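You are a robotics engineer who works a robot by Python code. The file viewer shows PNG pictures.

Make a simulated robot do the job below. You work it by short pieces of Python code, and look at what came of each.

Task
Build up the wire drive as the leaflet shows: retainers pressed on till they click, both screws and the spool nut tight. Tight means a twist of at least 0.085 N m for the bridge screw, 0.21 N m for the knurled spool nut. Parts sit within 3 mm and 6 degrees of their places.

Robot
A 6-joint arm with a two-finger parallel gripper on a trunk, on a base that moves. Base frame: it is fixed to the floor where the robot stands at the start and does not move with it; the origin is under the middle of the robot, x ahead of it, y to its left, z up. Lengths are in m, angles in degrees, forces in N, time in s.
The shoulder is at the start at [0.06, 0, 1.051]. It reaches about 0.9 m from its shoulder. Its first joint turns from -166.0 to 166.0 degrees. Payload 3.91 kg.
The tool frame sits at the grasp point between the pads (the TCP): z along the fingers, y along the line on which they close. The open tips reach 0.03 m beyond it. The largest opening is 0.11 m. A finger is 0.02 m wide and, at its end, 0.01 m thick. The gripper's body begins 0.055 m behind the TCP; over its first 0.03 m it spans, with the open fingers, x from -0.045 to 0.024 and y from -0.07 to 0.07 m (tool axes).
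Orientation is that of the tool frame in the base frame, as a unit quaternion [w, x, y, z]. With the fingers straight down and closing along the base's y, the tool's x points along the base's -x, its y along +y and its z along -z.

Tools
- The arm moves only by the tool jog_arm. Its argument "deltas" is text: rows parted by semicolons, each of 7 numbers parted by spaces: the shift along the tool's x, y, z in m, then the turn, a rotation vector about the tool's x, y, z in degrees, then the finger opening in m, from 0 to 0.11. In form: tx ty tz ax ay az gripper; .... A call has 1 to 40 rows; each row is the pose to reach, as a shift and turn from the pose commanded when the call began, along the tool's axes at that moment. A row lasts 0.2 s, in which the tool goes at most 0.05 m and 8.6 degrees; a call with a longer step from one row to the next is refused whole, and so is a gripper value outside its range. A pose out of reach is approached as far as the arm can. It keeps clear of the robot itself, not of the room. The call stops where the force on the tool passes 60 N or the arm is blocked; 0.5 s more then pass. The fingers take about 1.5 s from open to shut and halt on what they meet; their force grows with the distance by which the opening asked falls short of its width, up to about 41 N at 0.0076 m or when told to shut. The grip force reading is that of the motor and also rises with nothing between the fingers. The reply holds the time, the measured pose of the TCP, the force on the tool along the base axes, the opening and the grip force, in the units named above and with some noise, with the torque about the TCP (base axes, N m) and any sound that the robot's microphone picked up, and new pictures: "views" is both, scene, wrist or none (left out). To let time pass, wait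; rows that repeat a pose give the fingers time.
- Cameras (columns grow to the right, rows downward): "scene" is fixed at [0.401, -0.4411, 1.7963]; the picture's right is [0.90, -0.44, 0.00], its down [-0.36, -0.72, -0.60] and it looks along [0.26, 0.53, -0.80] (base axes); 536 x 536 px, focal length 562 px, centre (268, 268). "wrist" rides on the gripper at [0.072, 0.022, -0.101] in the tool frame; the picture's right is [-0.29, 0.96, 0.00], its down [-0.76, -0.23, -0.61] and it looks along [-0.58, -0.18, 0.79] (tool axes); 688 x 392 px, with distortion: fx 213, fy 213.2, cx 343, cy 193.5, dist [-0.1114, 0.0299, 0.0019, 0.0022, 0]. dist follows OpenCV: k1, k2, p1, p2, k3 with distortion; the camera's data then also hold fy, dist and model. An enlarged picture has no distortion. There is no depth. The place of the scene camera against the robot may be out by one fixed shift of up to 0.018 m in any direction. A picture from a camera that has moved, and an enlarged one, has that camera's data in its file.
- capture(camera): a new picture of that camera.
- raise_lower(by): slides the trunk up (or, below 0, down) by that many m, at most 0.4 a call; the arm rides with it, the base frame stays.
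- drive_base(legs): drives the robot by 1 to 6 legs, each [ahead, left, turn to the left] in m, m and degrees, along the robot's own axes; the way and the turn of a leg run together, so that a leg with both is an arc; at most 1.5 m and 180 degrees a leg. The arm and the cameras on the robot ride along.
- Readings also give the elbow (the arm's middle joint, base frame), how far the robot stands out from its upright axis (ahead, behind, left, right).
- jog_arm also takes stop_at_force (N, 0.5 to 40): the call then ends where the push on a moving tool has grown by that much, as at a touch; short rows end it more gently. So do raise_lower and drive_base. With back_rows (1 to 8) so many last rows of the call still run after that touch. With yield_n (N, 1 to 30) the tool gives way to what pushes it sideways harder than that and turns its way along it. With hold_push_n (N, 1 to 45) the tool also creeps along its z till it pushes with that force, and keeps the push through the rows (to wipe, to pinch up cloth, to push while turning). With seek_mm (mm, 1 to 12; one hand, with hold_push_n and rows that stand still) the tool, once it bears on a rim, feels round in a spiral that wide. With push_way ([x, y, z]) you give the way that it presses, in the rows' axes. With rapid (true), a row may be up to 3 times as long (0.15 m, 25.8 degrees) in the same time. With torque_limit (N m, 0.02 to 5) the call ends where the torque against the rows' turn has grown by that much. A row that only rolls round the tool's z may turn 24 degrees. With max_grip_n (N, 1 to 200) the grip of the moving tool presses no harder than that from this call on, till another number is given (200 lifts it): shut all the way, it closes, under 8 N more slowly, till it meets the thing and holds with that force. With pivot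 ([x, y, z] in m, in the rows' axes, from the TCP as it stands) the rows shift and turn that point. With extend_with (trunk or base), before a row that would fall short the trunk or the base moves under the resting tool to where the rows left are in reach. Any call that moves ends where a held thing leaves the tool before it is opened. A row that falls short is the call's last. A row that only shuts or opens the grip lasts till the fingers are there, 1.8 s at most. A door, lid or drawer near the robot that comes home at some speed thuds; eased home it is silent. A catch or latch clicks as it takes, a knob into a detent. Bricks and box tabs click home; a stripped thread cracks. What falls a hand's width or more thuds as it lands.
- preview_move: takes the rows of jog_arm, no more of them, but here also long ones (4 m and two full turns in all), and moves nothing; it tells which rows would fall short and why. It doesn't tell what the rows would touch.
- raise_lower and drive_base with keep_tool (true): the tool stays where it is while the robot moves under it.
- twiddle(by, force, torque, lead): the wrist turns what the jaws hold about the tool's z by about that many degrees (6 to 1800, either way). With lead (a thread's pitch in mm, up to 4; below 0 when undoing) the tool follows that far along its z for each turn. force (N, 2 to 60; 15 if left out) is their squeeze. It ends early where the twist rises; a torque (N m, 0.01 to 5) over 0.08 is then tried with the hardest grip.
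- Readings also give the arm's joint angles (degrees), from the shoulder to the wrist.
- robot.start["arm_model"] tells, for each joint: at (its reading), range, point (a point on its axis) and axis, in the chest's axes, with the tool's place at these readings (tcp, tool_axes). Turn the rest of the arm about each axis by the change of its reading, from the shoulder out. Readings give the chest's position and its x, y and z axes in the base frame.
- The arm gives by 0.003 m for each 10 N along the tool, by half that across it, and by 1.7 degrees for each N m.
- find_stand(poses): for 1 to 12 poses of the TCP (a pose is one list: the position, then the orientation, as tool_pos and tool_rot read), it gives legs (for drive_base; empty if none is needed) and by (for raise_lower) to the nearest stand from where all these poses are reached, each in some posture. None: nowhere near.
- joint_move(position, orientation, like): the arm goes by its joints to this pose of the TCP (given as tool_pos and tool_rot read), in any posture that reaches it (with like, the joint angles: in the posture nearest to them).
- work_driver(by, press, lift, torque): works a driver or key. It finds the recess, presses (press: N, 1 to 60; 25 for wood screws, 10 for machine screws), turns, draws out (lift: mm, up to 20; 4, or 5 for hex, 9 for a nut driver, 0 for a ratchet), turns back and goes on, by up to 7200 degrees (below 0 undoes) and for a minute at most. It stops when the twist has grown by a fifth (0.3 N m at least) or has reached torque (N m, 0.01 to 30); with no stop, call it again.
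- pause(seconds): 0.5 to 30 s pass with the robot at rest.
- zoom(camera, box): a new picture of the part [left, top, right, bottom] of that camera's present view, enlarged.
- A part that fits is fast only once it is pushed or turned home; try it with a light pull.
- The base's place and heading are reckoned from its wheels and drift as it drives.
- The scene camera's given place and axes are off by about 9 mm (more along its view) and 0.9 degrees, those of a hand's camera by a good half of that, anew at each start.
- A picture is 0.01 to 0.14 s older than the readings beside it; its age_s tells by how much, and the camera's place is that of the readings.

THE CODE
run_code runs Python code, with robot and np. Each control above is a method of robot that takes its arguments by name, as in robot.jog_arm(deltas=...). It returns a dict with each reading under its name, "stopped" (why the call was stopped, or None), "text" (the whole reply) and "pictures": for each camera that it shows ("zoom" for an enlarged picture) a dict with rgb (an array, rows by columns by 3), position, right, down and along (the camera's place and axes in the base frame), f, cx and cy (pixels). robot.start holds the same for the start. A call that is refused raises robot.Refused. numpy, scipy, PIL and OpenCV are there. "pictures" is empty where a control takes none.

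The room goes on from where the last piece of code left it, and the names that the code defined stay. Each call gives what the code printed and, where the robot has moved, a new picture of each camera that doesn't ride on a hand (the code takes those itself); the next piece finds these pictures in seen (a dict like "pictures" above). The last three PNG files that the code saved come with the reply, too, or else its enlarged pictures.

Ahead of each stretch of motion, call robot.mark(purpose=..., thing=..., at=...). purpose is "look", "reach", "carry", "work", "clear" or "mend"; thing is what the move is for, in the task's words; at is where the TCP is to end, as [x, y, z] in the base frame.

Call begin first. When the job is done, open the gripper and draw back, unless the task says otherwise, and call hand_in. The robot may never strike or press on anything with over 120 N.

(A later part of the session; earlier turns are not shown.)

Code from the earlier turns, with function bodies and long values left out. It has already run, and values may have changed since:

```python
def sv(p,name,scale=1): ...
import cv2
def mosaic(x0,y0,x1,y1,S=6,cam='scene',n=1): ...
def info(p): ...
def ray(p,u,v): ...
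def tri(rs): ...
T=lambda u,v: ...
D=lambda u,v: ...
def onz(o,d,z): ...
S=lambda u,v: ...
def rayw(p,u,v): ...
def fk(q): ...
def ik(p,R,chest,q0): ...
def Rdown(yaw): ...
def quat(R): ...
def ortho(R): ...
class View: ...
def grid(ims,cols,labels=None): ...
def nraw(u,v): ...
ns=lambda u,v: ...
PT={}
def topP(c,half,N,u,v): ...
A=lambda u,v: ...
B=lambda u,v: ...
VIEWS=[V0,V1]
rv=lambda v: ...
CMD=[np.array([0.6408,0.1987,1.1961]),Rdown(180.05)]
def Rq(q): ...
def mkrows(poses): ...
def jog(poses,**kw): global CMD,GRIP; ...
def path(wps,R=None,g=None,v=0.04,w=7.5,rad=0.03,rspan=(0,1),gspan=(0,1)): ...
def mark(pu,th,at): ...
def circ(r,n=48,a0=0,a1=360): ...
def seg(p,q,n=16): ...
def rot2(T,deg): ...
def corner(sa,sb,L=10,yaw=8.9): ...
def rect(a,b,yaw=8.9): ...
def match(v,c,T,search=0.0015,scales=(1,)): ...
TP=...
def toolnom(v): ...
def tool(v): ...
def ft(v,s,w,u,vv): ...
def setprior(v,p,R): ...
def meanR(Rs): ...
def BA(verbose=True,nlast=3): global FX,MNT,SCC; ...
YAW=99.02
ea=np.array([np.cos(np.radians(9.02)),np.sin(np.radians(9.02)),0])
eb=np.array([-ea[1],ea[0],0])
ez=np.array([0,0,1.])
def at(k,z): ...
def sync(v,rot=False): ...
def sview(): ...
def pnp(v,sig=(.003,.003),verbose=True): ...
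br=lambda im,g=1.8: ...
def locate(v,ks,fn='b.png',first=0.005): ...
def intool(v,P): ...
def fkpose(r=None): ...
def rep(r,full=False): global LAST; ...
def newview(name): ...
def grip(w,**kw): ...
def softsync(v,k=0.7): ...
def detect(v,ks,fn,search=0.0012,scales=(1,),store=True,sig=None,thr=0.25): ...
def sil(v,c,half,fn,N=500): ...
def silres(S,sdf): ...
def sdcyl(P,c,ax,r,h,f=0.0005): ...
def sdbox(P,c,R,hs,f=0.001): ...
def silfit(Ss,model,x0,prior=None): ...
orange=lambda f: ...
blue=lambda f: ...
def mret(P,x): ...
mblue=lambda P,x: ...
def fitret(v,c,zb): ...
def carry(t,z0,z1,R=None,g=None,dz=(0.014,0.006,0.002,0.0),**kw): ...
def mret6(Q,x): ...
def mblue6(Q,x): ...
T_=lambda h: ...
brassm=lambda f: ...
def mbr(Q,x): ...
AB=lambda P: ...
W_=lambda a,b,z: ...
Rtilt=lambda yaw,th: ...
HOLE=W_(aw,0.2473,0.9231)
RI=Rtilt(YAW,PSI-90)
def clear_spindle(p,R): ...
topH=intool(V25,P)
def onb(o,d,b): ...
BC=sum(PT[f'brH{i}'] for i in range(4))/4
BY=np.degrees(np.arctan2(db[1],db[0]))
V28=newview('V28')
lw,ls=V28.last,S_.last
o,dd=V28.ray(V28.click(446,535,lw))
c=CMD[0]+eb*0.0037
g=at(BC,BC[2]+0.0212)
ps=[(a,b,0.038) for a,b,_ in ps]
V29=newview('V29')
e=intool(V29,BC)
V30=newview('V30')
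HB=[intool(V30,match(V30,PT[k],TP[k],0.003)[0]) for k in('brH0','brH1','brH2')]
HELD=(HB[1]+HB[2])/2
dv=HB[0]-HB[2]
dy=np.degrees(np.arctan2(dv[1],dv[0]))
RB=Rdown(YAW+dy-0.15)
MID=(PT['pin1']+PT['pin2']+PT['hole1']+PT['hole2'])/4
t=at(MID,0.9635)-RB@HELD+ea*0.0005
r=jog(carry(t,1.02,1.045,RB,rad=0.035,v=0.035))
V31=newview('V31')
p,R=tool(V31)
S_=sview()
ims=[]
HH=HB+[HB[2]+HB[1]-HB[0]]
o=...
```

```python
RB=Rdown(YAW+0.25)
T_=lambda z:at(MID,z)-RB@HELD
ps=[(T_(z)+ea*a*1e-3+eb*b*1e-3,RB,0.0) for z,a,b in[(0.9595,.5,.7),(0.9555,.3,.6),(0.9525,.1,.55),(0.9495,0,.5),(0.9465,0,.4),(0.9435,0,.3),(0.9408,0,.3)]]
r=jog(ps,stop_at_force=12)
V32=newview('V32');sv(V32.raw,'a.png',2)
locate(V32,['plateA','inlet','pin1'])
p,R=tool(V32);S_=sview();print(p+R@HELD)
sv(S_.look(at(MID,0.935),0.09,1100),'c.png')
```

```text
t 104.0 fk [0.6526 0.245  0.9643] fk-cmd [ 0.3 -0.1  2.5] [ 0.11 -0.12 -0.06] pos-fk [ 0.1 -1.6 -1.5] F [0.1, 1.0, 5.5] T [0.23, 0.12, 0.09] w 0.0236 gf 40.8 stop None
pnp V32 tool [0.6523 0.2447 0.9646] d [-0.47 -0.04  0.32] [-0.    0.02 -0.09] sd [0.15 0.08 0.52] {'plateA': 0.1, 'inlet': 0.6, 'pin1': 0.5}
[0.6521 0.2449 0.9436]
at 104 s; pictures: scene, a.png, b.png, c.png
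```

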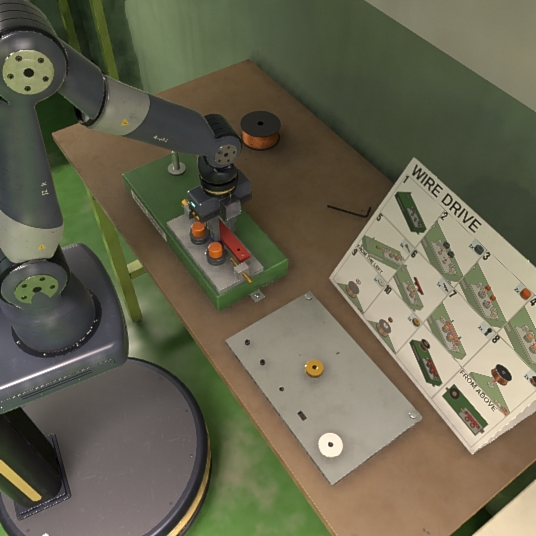

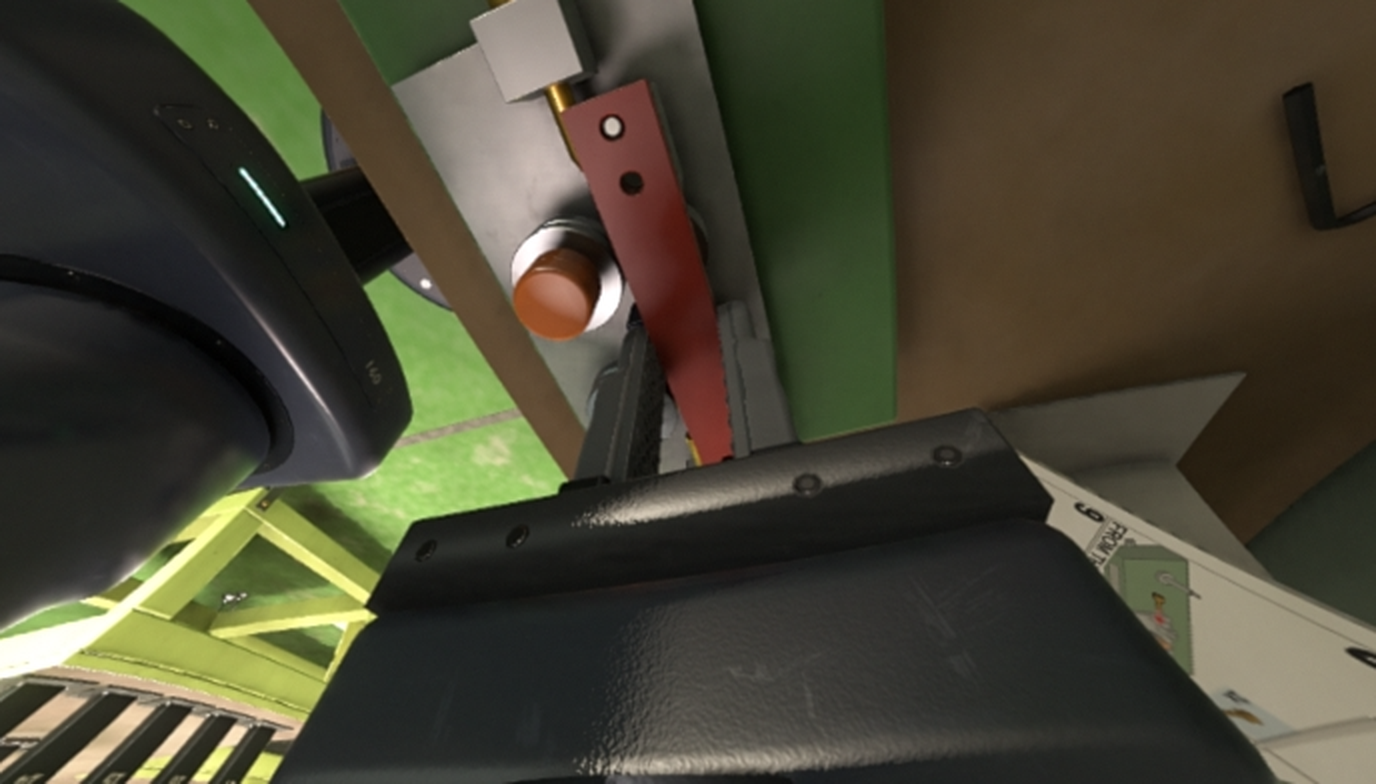

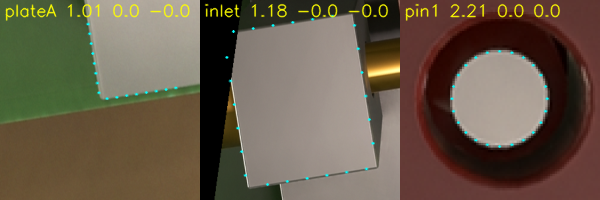

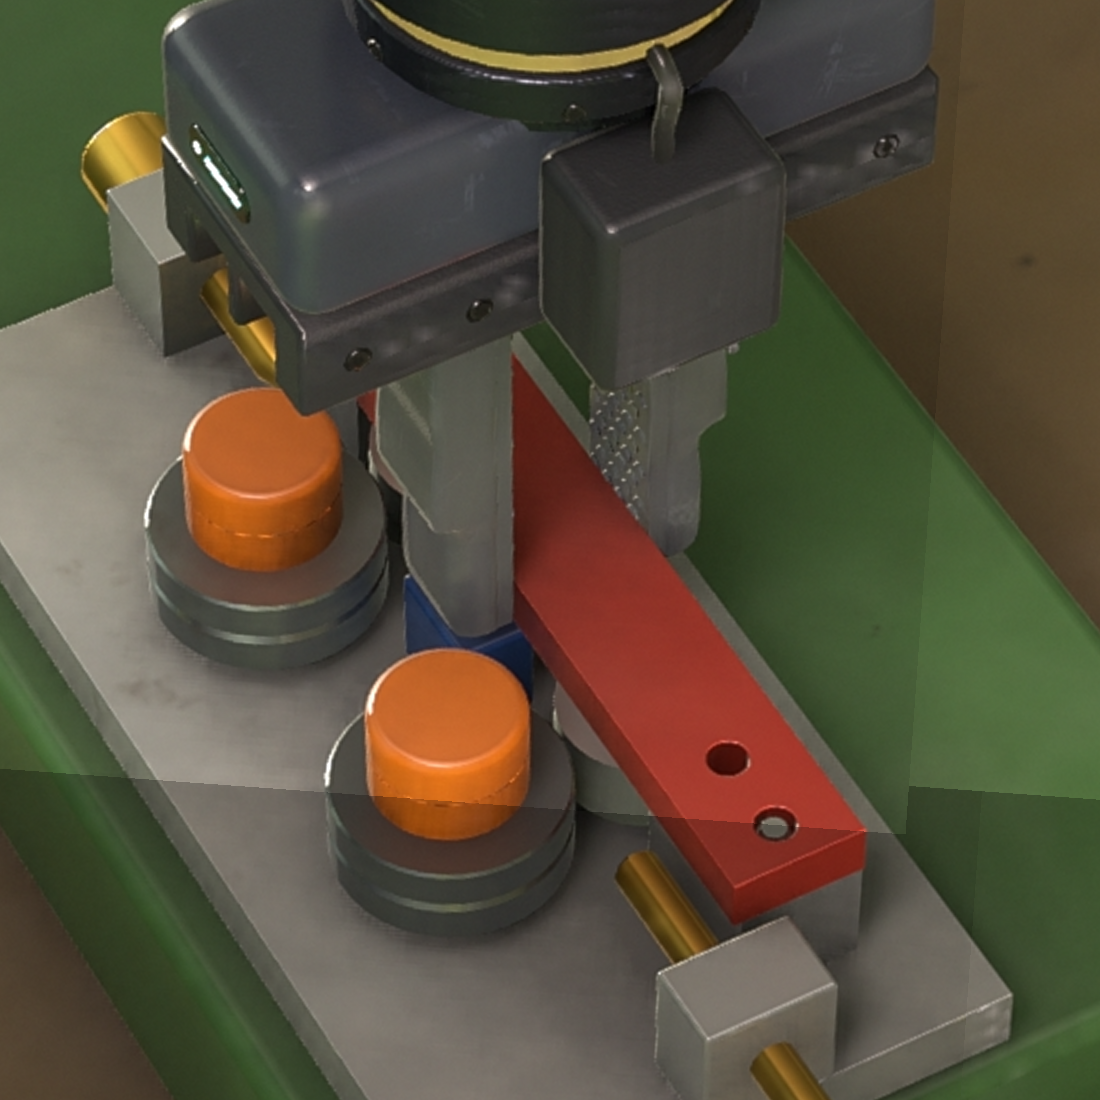

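```python
ZB=0.9433
for k,h in(('bh1','hole1'),('bh2','hole2')):
    TP[k]=circ(3.5)
    for v in(V32,S_):
        P,sc_,s,o=match(v,at(h,ZB),TP[k],0.001);print(k,v.cam,round(sc_,2),AB(P-PT[h])*1000)
c=CMD[0]+ez*0.0015;mark('clear','bridge',c)
r=jog([(c,RB,0.0),(c,RB,0.034)])
g=at('s1',PT['s1'][2]+0.03-0.0045);mark('reach','first bridge screw',g)
r=jog(carry(g,1.025,1.01,Rdown(YAW),0.022,dz=(0.022,0.008,0.002,0.0),rad=0.035,gspan=(.25,1)))
V33=newview('V33');sv(V33.raw,'a.png',2)
locate(V33,['s1','s2','trayA','trayC','nut'])
e=intool(V33,PT['s1']);print(e*1000)
```

```text
bh1 wrist 0.9 [-0.0157 -0.2342  9.9587]
bh1 scene 0.09 [0.0917 0.0014 9.9587]
bh2 wrist 0.57 [-0.0808 -0.4606  9.9556]
bh2 scene 0.88 [ 0.145  -0.2609  9.9556]
t 104.9 fk [0.652  0.2441 0.9626] fk-cmd [-0.4 -1.  -0.7] [ 0.02  0.08 -0.1 ] pos-fk [ 1.5 -0.1  0.4] F [-0.2, 0.9, 0.2] T [0.02, -0.01, -0.01] w 0.0347 gf 0.0 stop None
t 108.0 fk [0.6083 0.0362 0.8953] fk-cmd [-1.   0.2 -0.6] [ 0.02 -0.14  0.08] pos-fk [-0.2 -0.4  0.8] F [-0.3, -0.6, 0.1] T [0.04, 0.0, 0.01] w 0.0224 gf 0.0 stop None
pnp V33 tool [0.6083 0.0364 0.8958] d [0.06 0.23 0.2 ] [-0.02  0.03  0.18] sd [0.12 0.14 0.22] {'s1': 0.4, 's2': 0.2, 'trayA': 0.4, 'trayC': 0.1}
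[-0.5604  0.9098 25.441 ]
at 108 s; pictures: scene, a.png, b.png
```

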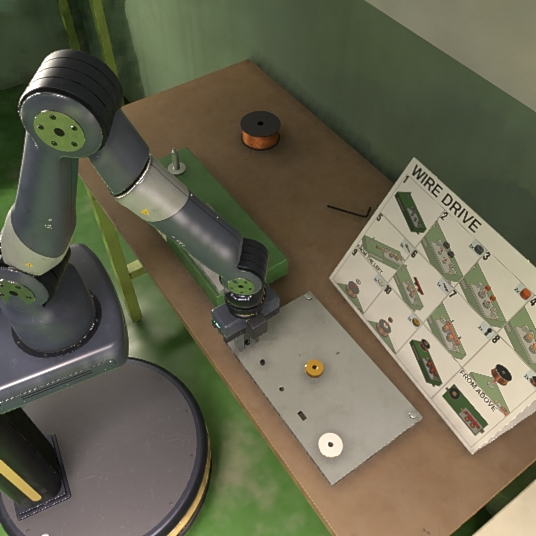

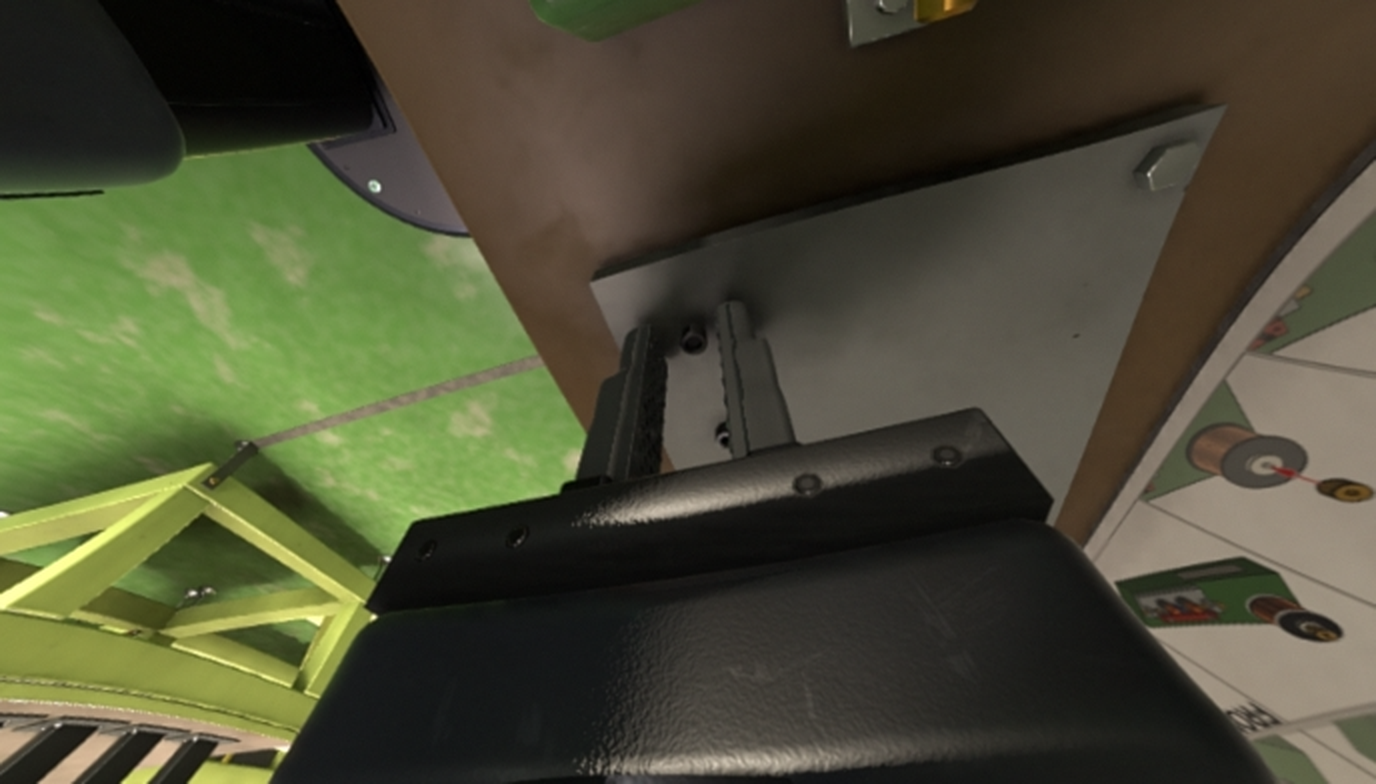

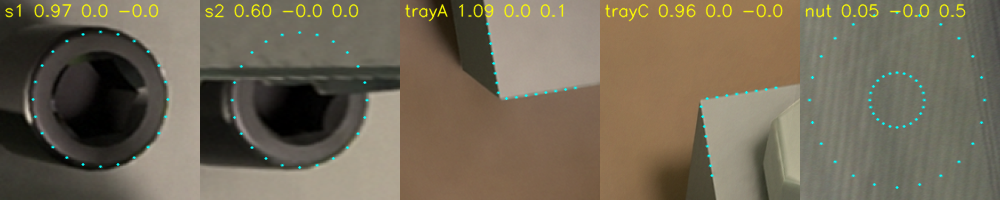

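```python
BH={'1':at('hole1',ZB)-eb*0.0002,'2':at('hole2',ZB)-eb*0.0002}
c=CMD[0]+ea*0.0003-eb*0.0002
r=jog([(c,CMD[1],0.018),(c,CMD[1],0.0)],max_grip_n=30)
assert 0.007<r['grip_width']<0.011
V34=newview('V34');locate(V34,['trayA','trayC'])
P,sc_,s,o=match(V34,PT['s1'],TP['s1'],0.002);HELD=intool(V34,P);print(sc_,HELD*1000,(P-PT['s1'])*1000)
RS=Rdown(YAW);t=at(BH['2'],ZB+0.0265)-RS@HELD
mark('carry','first bridge screw',t-0.015*ez)
p0=CMD[0].copy();pre=[(p0+ez*d,CMD[1],0.0) for d in(0.004,0.011,0.021)]
CMD[0]=p0+ez*0.021;ps=carry(t,1.03,1.04,RS,0.0,rad=0.03);CMD[0]=p0
r=jog(pre+ps)
V35=newview('V35');sv(V35.raw,'a.png',2)
locate(V35,['plateB','plateD','pin2','trayC'])
p,R=tool(V35);S_=sview();P=p+R@HELD;print(AB(P-BH['2'])*1000)
sv(grid([br(v.look(P-0.014*ez,0.02,800),2) for v in(V35,S_)],2),'c.png')
```

```text
t 109.2 fk [0.6103 0.0362 0.896 ] fk-cmd [0.7 0.4 0.1] [ 0.02 -0.02  0.15] pos-fk [-1.3 -0.5 -0.8] F [0.1, -0.8, 0.8] T [-0.01, 0.0, 0.03] w 0.0085 gf 28.6 stop None
pnp V34 tool [0.6102 0.0362 0.8962] d [0.33 0.31 0.33] [-0.    0.04  0.13] sd [0.23 0.19 0.35] {'trayA': 0.1, 'trayC': 0.1}
0.49894707174326525 [-0.2065 -0.4771 25.8606] [ 0.4321 -0.0195  0.    ]
t 112.7 fk [0.6627 0.1882 0.9964] fk-cmd [1.  0.2 0.7] [ 0.02 -0.02  0.15] pos-fk [ 1.  -0.2  0.1] F [-0.9, -1.1, 0.4] T [0.02, 0.02, -0.01] w 0.0085 gf 28.1 stop None
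pnp V35 tool [0.6628 0.1878 0.9962] d [-0.14 -0.38 -0.25] [ 0.09  0.06 -0.  ] sd [0.27 0.32 0.38] {'plateB': 0.2, 'plateD': 0.5, 'trayC': 0.5}
[ 0.9766 -0.2656 27.0835]
at 113 s; pictures: scene, a.png, b.png, c.png
```

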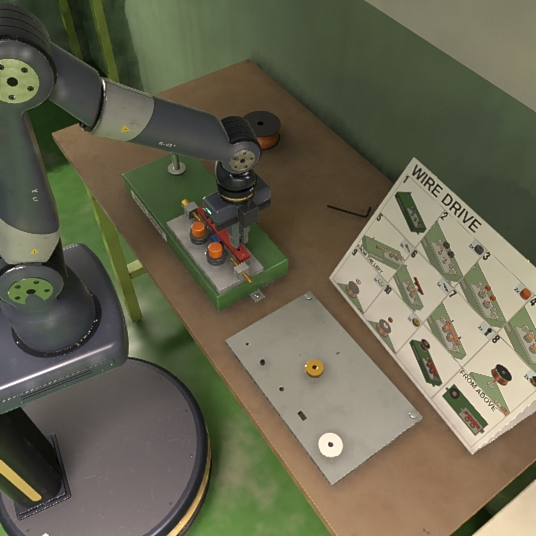

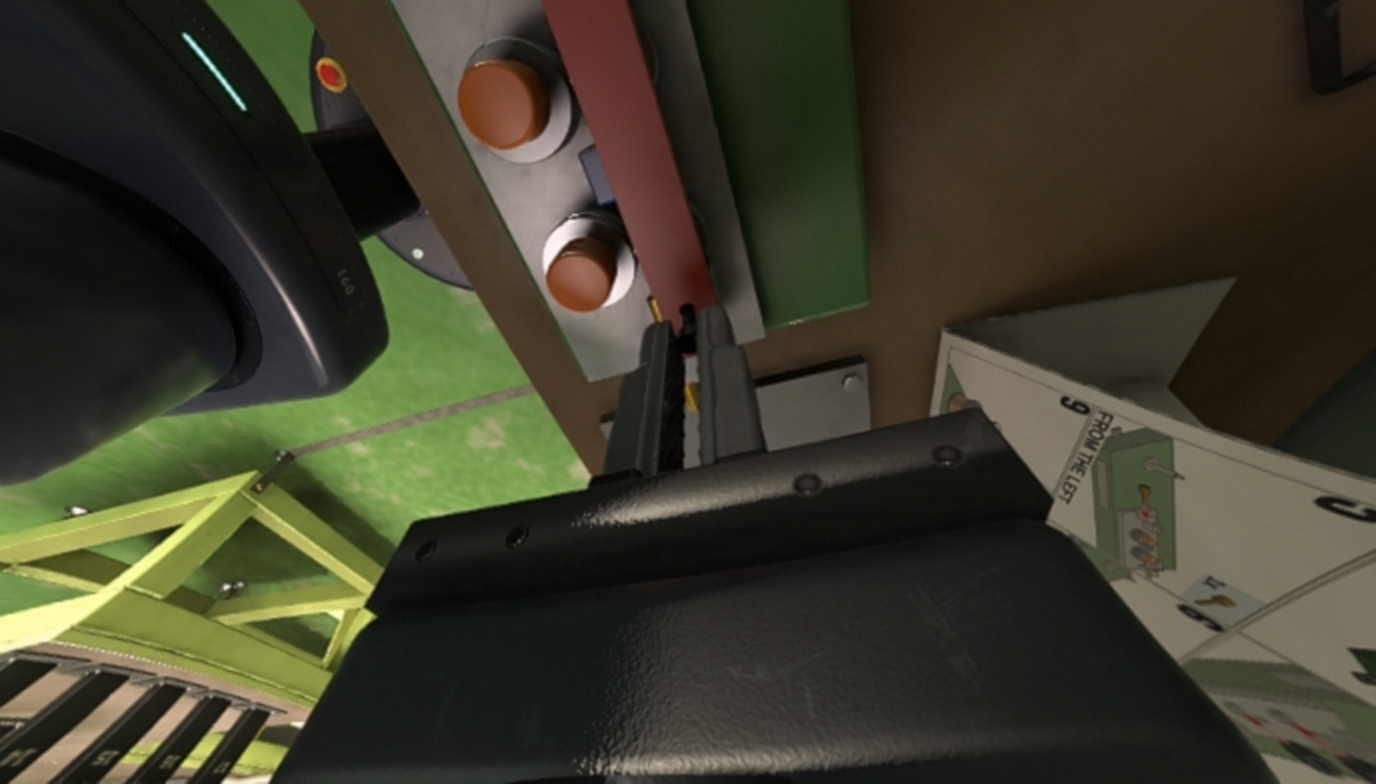

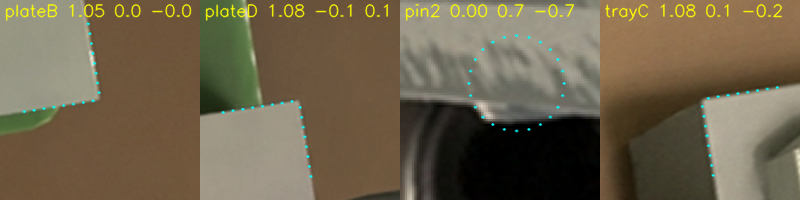

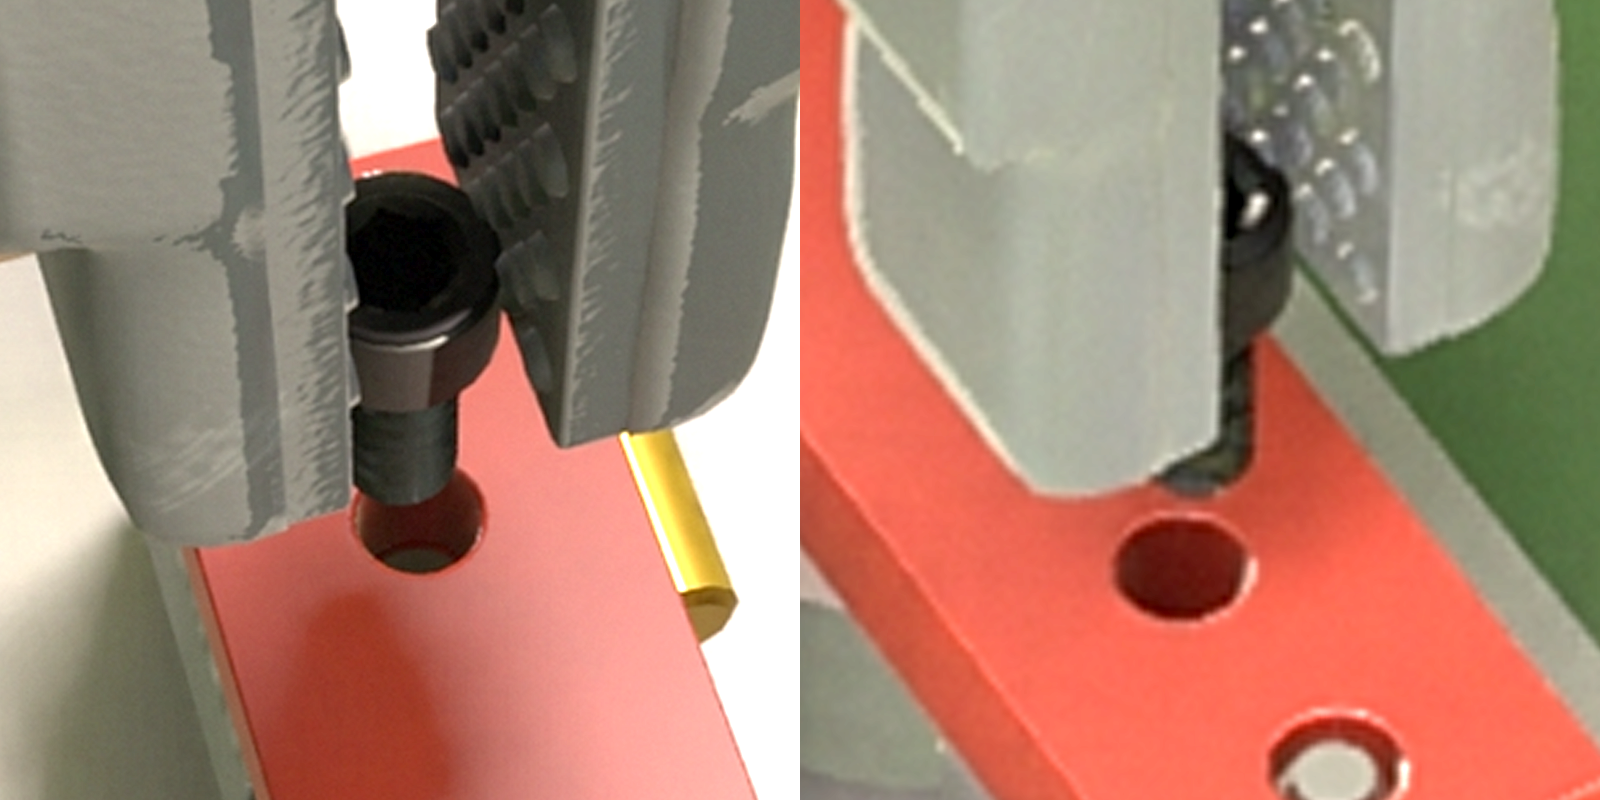

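```python
lw,ls=V35.last,S_.last
nw=V35.click(405,457,lw);nh=V35.click(410,256,lw);ns_=S_.click(393,451,ls)
PT['bh1'],PT['bh2']=BH['1'],BH['2']
detect(V35,['bh2'],'b.png',0.001,sig=0.0007);pnp(V35)
X,e=tri([V35.ray(nw),S_.ray(ns_)]);print(AB(X-BH['2'])*1000,e,intool(V35,X)*1000)
p,R=tool(V35);Hd=onz(*V35.ray(nh),(p+R@HELD)[2]);print(AB(Hd-BH['2'])*1000,intool(V35,Hd)*1000,AB(p-CMD[0])*1000)
```

```text
pnp V35 tool [0.6628 0.188  0.9962] d [-0.14 -0.23 -0.3 ] [0.03 0.07 0.01] sd [0.16 0.22 0.37] {'plateB': 0.0, 'plateD': 0.9, 'trayC': 0.5, 'bh2': 0.3}
[0.9864 0.5388 8.1963] [np.float64(0.1), np.float64(0.1)] [ 0.4712 -0.4548 44.7054]
[ 0.5559  0.0229 27.041 ] [-0.0393 -0.9102 25.8612] [ 1.0214 -0.1486  0.5404]
at 113 s; pictures: b.png
```

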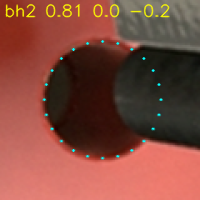

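```python
dev=p-CMD[0];dev[2]=0
HT=np.array([0.00035,-0.0004,HELD[2]])
T_=lambda h:at(BH['2'],ZB+h)-RS@HT
ps=[(T_(h)-dev*k,RS,0.0) for h,k in[(0.0225,.65),(0.019,.55),(0.016,.45),(0.013,.35),(0.0105,.3),(0.0087,.25)]]
C0=ps[-1][0].copy()
r=jog(ps,stop_at_force=6)
def screwview(k,name='x',ks=None):
    global S_
    V=newview(name);sv(V.raw,'a.png',2);locate(V,ks or['plateB','plateD','trayC'])
    p,R=tool(V);S_=sview();print('tips',AB(p+R@[0,0,.03]-BH[k])*1000,'yaw',np.degrees(np.arctan2(R[1,0],R[0,0])))
    sv(grid([br(v.look(BH[k]+0.005*ez,0.02,800),2) for v in(V,S_)],2),'c.png');return V
V=screwview('2')
```

```text
t 114.7 fk [0.6609 0.1878 0.9796] fk-cmd [-0.6  0.3  1.8] [ 0.01 -0.12  0.15] pos-fk [0.3 0.2 0.2] F [2.1, -0.1, 0.9] T [0.03, -0.09, -0.03] w 0.0085 gf 28.2 stop stopped in row 6: the force on the tool changed by as much as was asked; the commanded pose now lies on the row's line, as far along as the tool got
    stopped in row 6: the force on the tool changed by as much as was asked; the commanded pose now lies on the row's line, as far along as the tool got
pnp x tool [0.6615 0.1877 0.9797] d [0.45 0.19 0.07] [0.1  0.06 0.01] sd [0.24 0.28 0.34] {'plateB': 0.2, 'plateD': 0.5, 'trayC': 0.5}
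tips [ 0.2251 -0.0094  6.3704] yaw 99.15597803863714
at 115 s; pictures: scene, a.png, b.png, c.png
```

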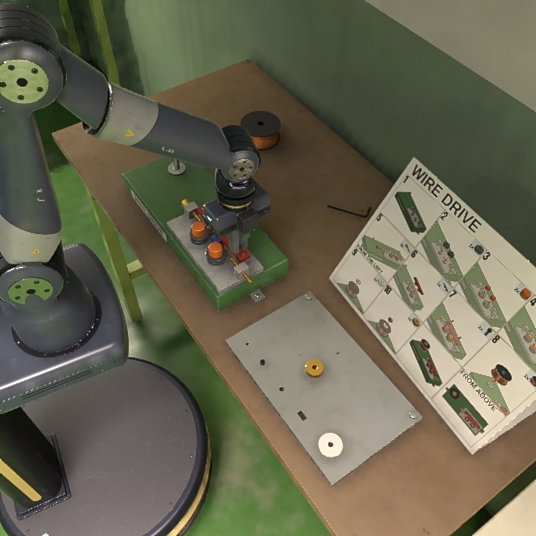

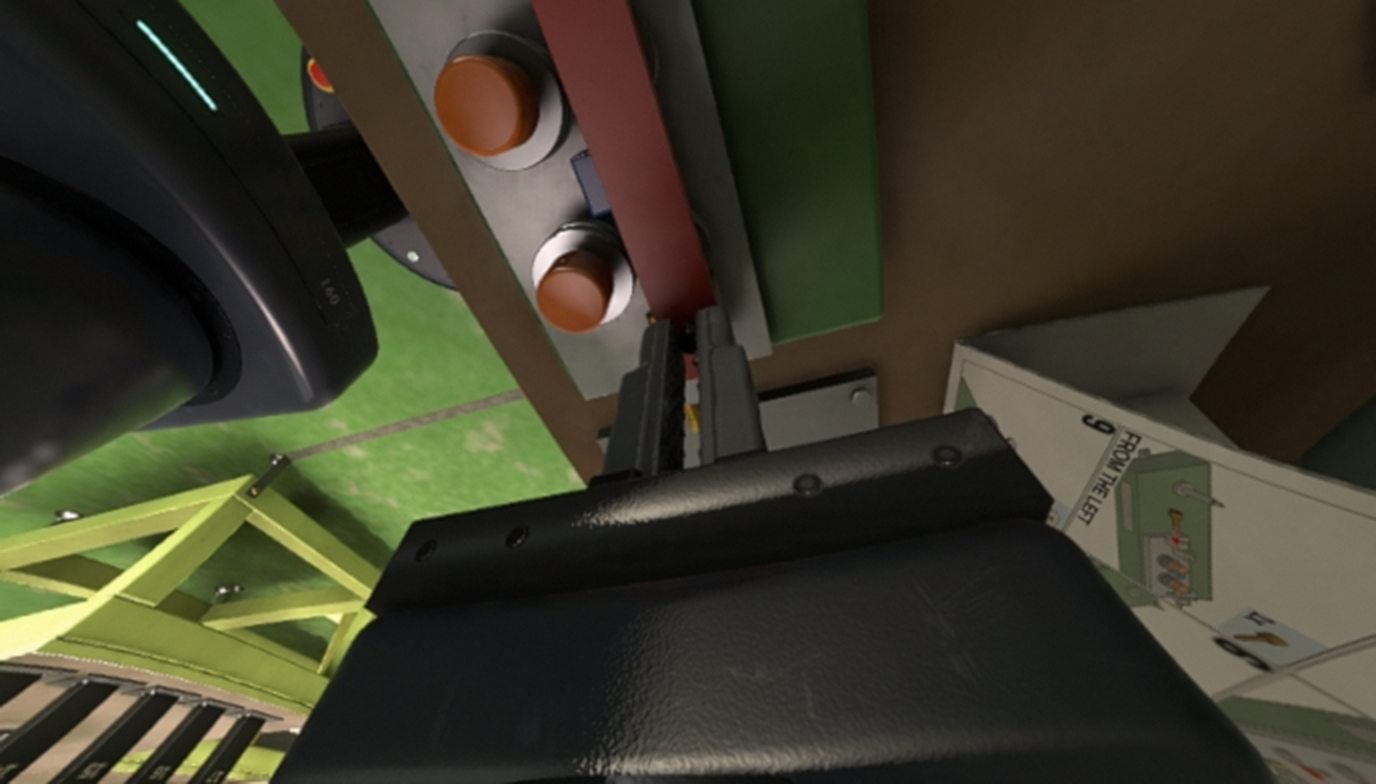

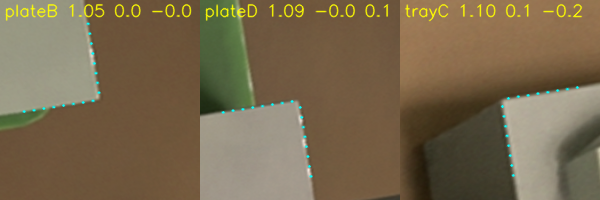

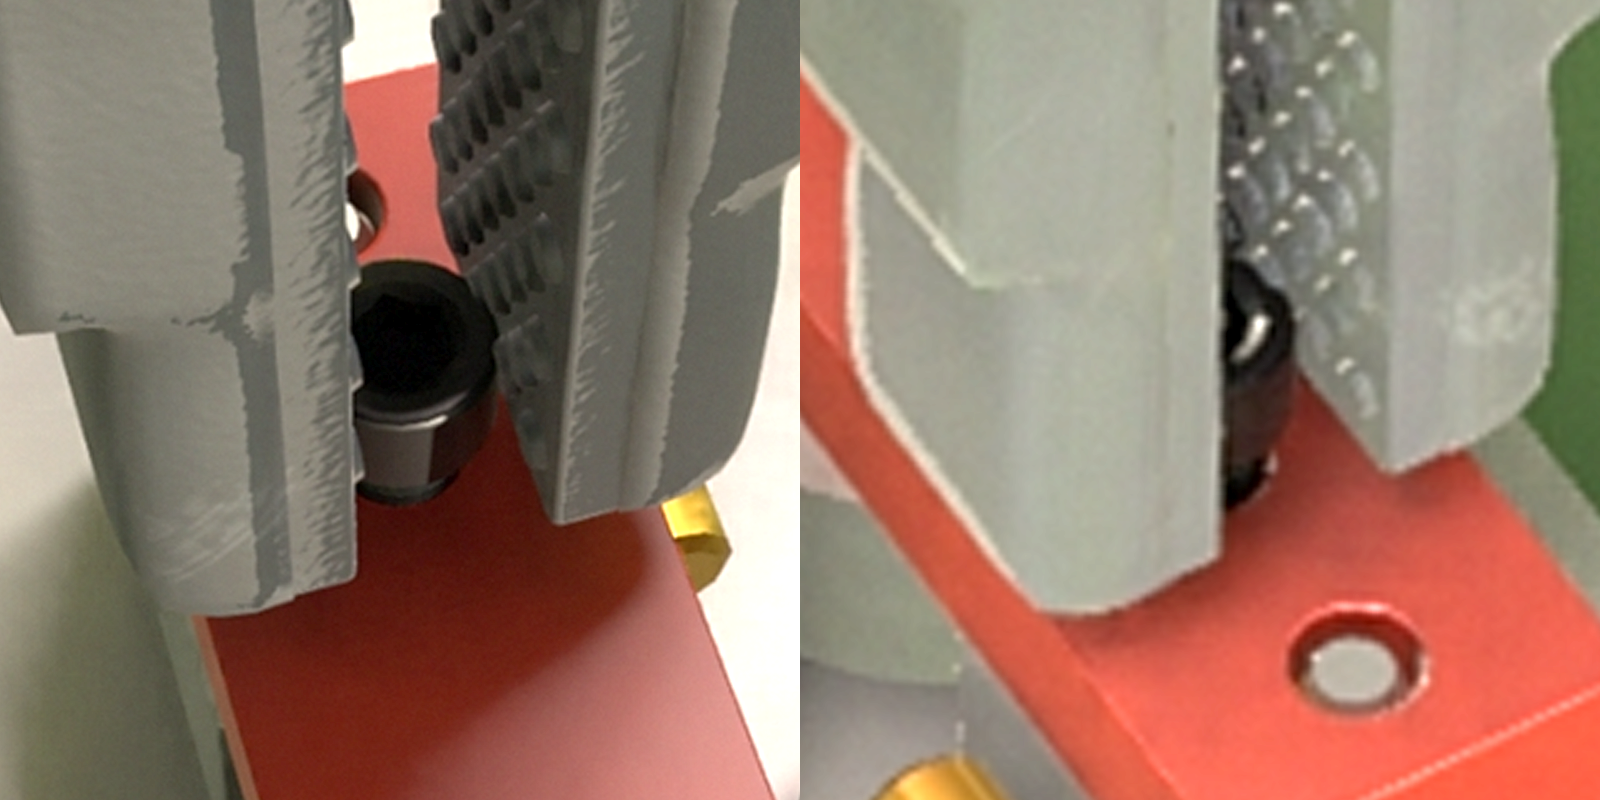

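```python
CMD[0]=at(C0,0.9796)
mark('work','first bridge screw',at(C0,0.9752))
r=robot.twiddle(by=360,force=15,lead=1.0);rep(r,True)
V=screwview('2',ks=['plateB','plateD','trayC','pin2','plateA','plateC','pin1','bh1'])
```

```text
t 130.9 fk [0.6603 0.1876 0.9795] fk-cmd [-1.1  0.2 -0.1] [ 0.62 -0.49 -0.31] pos-fk [1.6 0.2 1. ] F [-0.4, 0.7, 0.4] T [0.01, 0.0, 0.0] w 0.0155 gf 0.1 stop None
    clock: 130.9
    tool_pos: [0.6619, 0.1878, 0.9805]
    tool_rot: [0.0, 0.652, 0.758, 0.007]
    contact_force: [-0.4, 0.7, 0.4]
    mean force: [-0.04, 0.96, 0.64]
    wrist_torque: [0.01, 0.0, 0.0]
    grip_width: 0.0155
    grasp_force: 0.1
    joint angles: [6.7, 20.4, 0.0, 104.7, 0.8, 54.5, 74.2]
    elbow: [0.4024, 0.2147, 1.4042]
    trunk travel left (down, up): [-0.491, 0.099]
    robot x, y, heading: [0.2448, 0.2266, 0.1]
    stands out: [0.475, 0.296, 0.296, 0.296]
    chest position: [0.2458, 0.2271, 1.0513]
    chest axes: [[1.0, -0.0015, -0.0004], [0.0015, 1.0, -0.0004], [0.0004, 0.0004, 1.0]]
    fingers rolled: 360.0
    strokes: 3
pnp x tool [0.6608 0.1877 0.9797] d [ 0.06  0.12 -0.03] [0.05 0.04 0.02] sd [0.14 0.23 0.32] {'plateB': 0.0, 'plateD': 0.6, 'trayC': 0.4, 'pin2': 0.2}
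tips [-0.1717  0.4364  6.4084] yaw 98.71924889491714
at 131 s; pictures: scene, a.png, b.png, c.png
```

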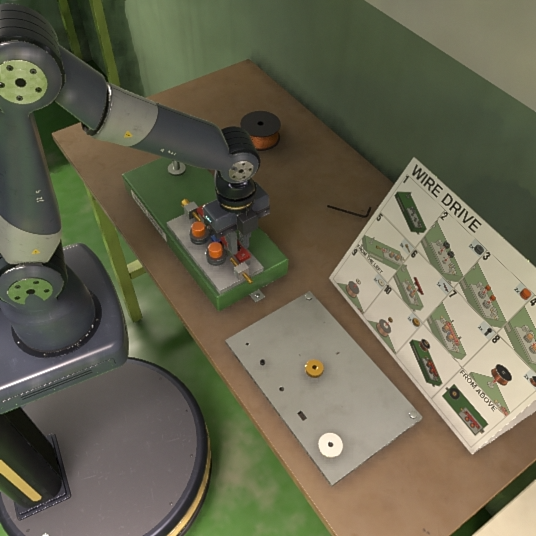

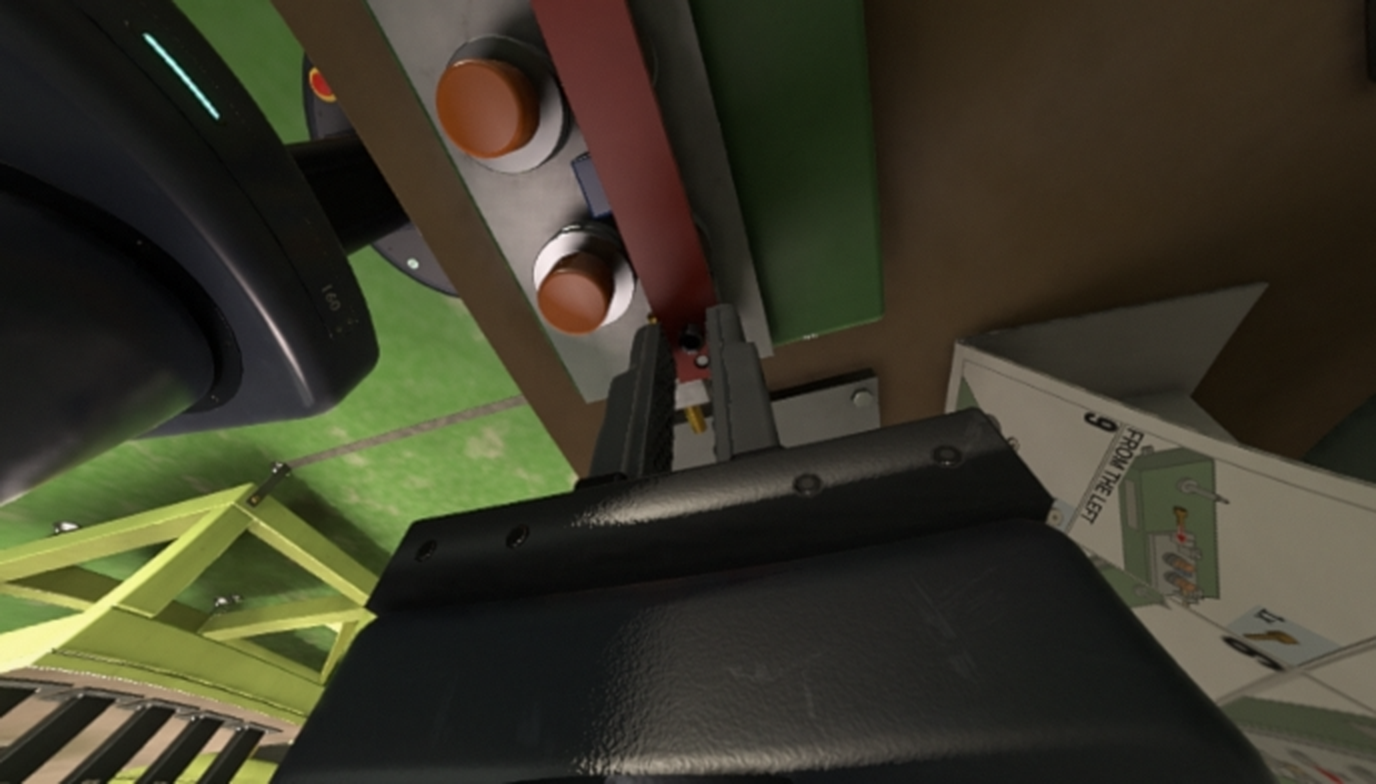

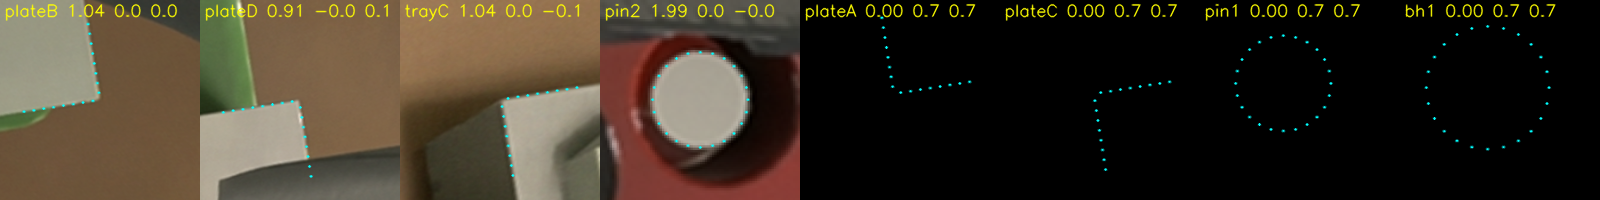

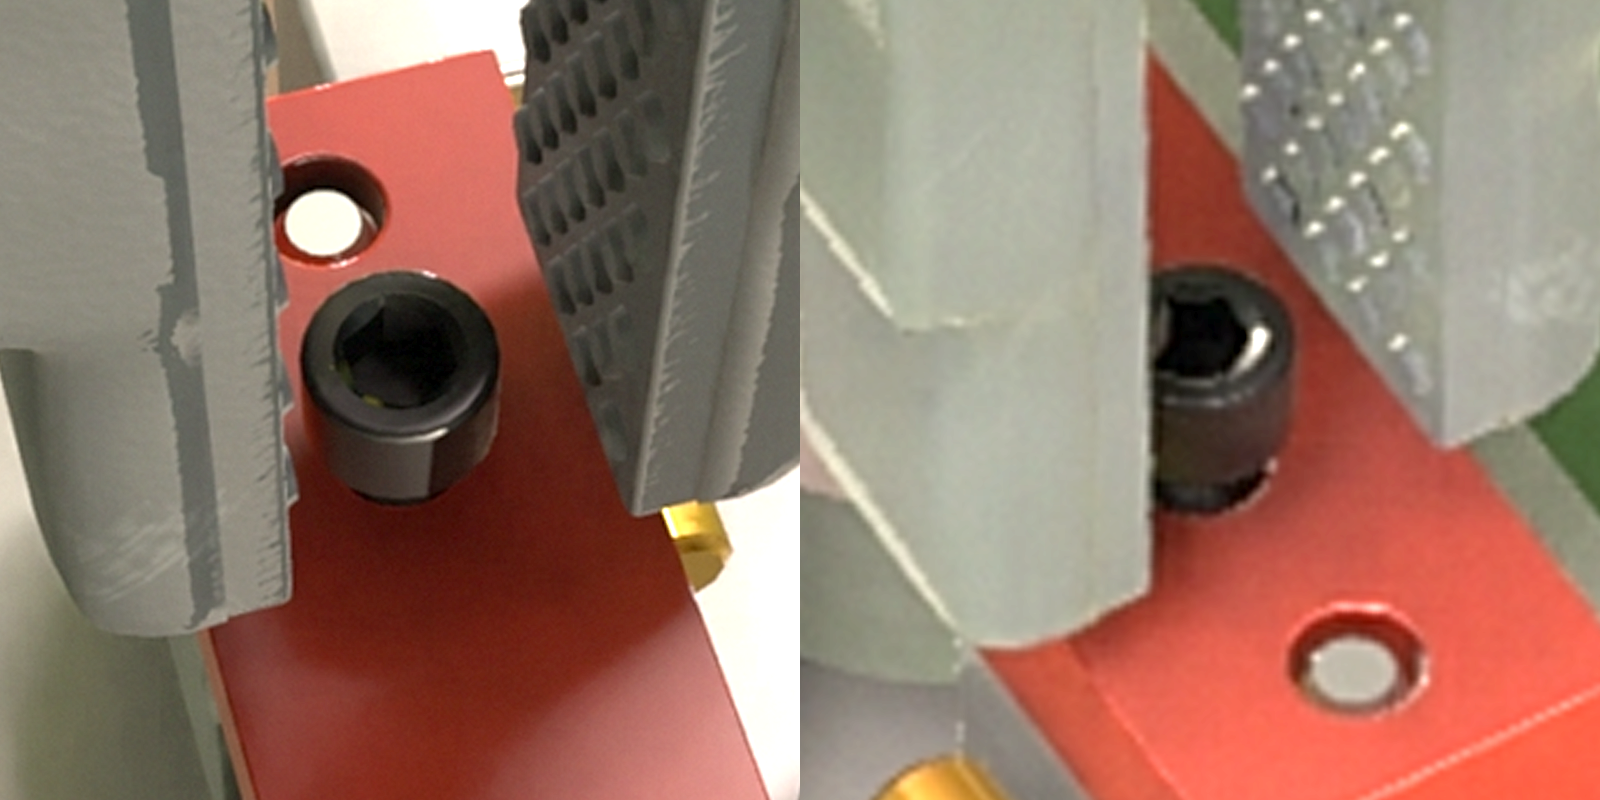

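```python
def headz(k,views,z0):
    out=[];ims=[]
    for v in views:
        P,sc_,s,o=match(v,at(BH[k],ZB+z0),TP['s1'],0.002);ims.append(o)
        X,e=tri([v.ray(v.n(P)),(BH[k],ez)]);out.append((v.cam,round(float(sc_),2),round(float(X[2]-ZB)*1000,2),float(e[0])))
    sv(grid(ims,len(ims)),'b.png');print('head',out)
headz('2',(V,S_),0.0095)
r=robot.twiddle(by=1620,force=15,lead=1.1,torque=0.14);rep(r,True)
V=screwview('2',ks=['plateB','plateD','trayC','pin2','plateA','plateC','pin1','bh1'])
headz('2',(V,S_),0.006)
```

```text
head [('wrist', 0.82, 9.87, 0.0), ('scene', 0.0, 10.65, 0.9)]
t 200.2 fk [0.6613 0.1873 0.9739] fk-cmd [-0.2 -0.1 -5.7] [-0.05 -0.17 99.4 ] pos-fk [ 0.5 -1.6  0.5] F [-0.6, 0.4, -0.5] T [0.0, 0.04, -0.02] w 0.0163 gf 0.0 stop the twist at the wrist rose to the torque asked for
    clock: 200.2
    tool_pos: [0.6618, 0.1857, 0.9744]
    tool_rot: [0.001, -0.159, 0.987, -0.001]
    contact_force: [-0.6, 0.4, -0.5]
    mean force: [-0.2, -0.3, 0.34]
    wrist_torque: [0.0, 0.04, -0.02]
    grip_width: 0.0163
    grasp_force: 0.0
    joint angles: [6.4, 21.3, 0.0, 104.7, 0.1, 53.9, -24.8]
    elbow: [0.4087, 0.2138, 1.402]
    trunk travel left (down, up): [-0.491, 0.099]
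    robot x, y, heading: [0.2448, 0.2267, 0.1]
    stands out: [0.465, 0.296, 0.296, 0.296]
    chest position: [0.2459, 0.2271, 1.0512]
    chest axes: [[1.0, -0.0013, -0.0005], [0.0013, 1.0, -0.0004], [0.0005, 0.0004, 1.0]]
    fingers rolled: 1448.0
    strokes: 12
    stopped: the twist at the wrist rose to the torque asked for
pnp x tool [0.6613 0.1874 0.9739] d [-0.36  0.46 -0.05] [0.04 0.06 0.1 ] sd [0.15 0.19 0.12] {'plateB': 3.8, 'plateD': 1.3, 'trayC': 0.9, 'plateA': 5.2, 'pin1': 0.6, 'bh1': 1.3}
tips [ 0.0173 -0.2077  0.6138] yaw -161.50375669044266
head [('wrist', 0.62, 6.05, 0.1), ('scene', 0.3, 5.74, 0.0)]
at 200 s; pictures: scene, a.png, c.png, b.png
```

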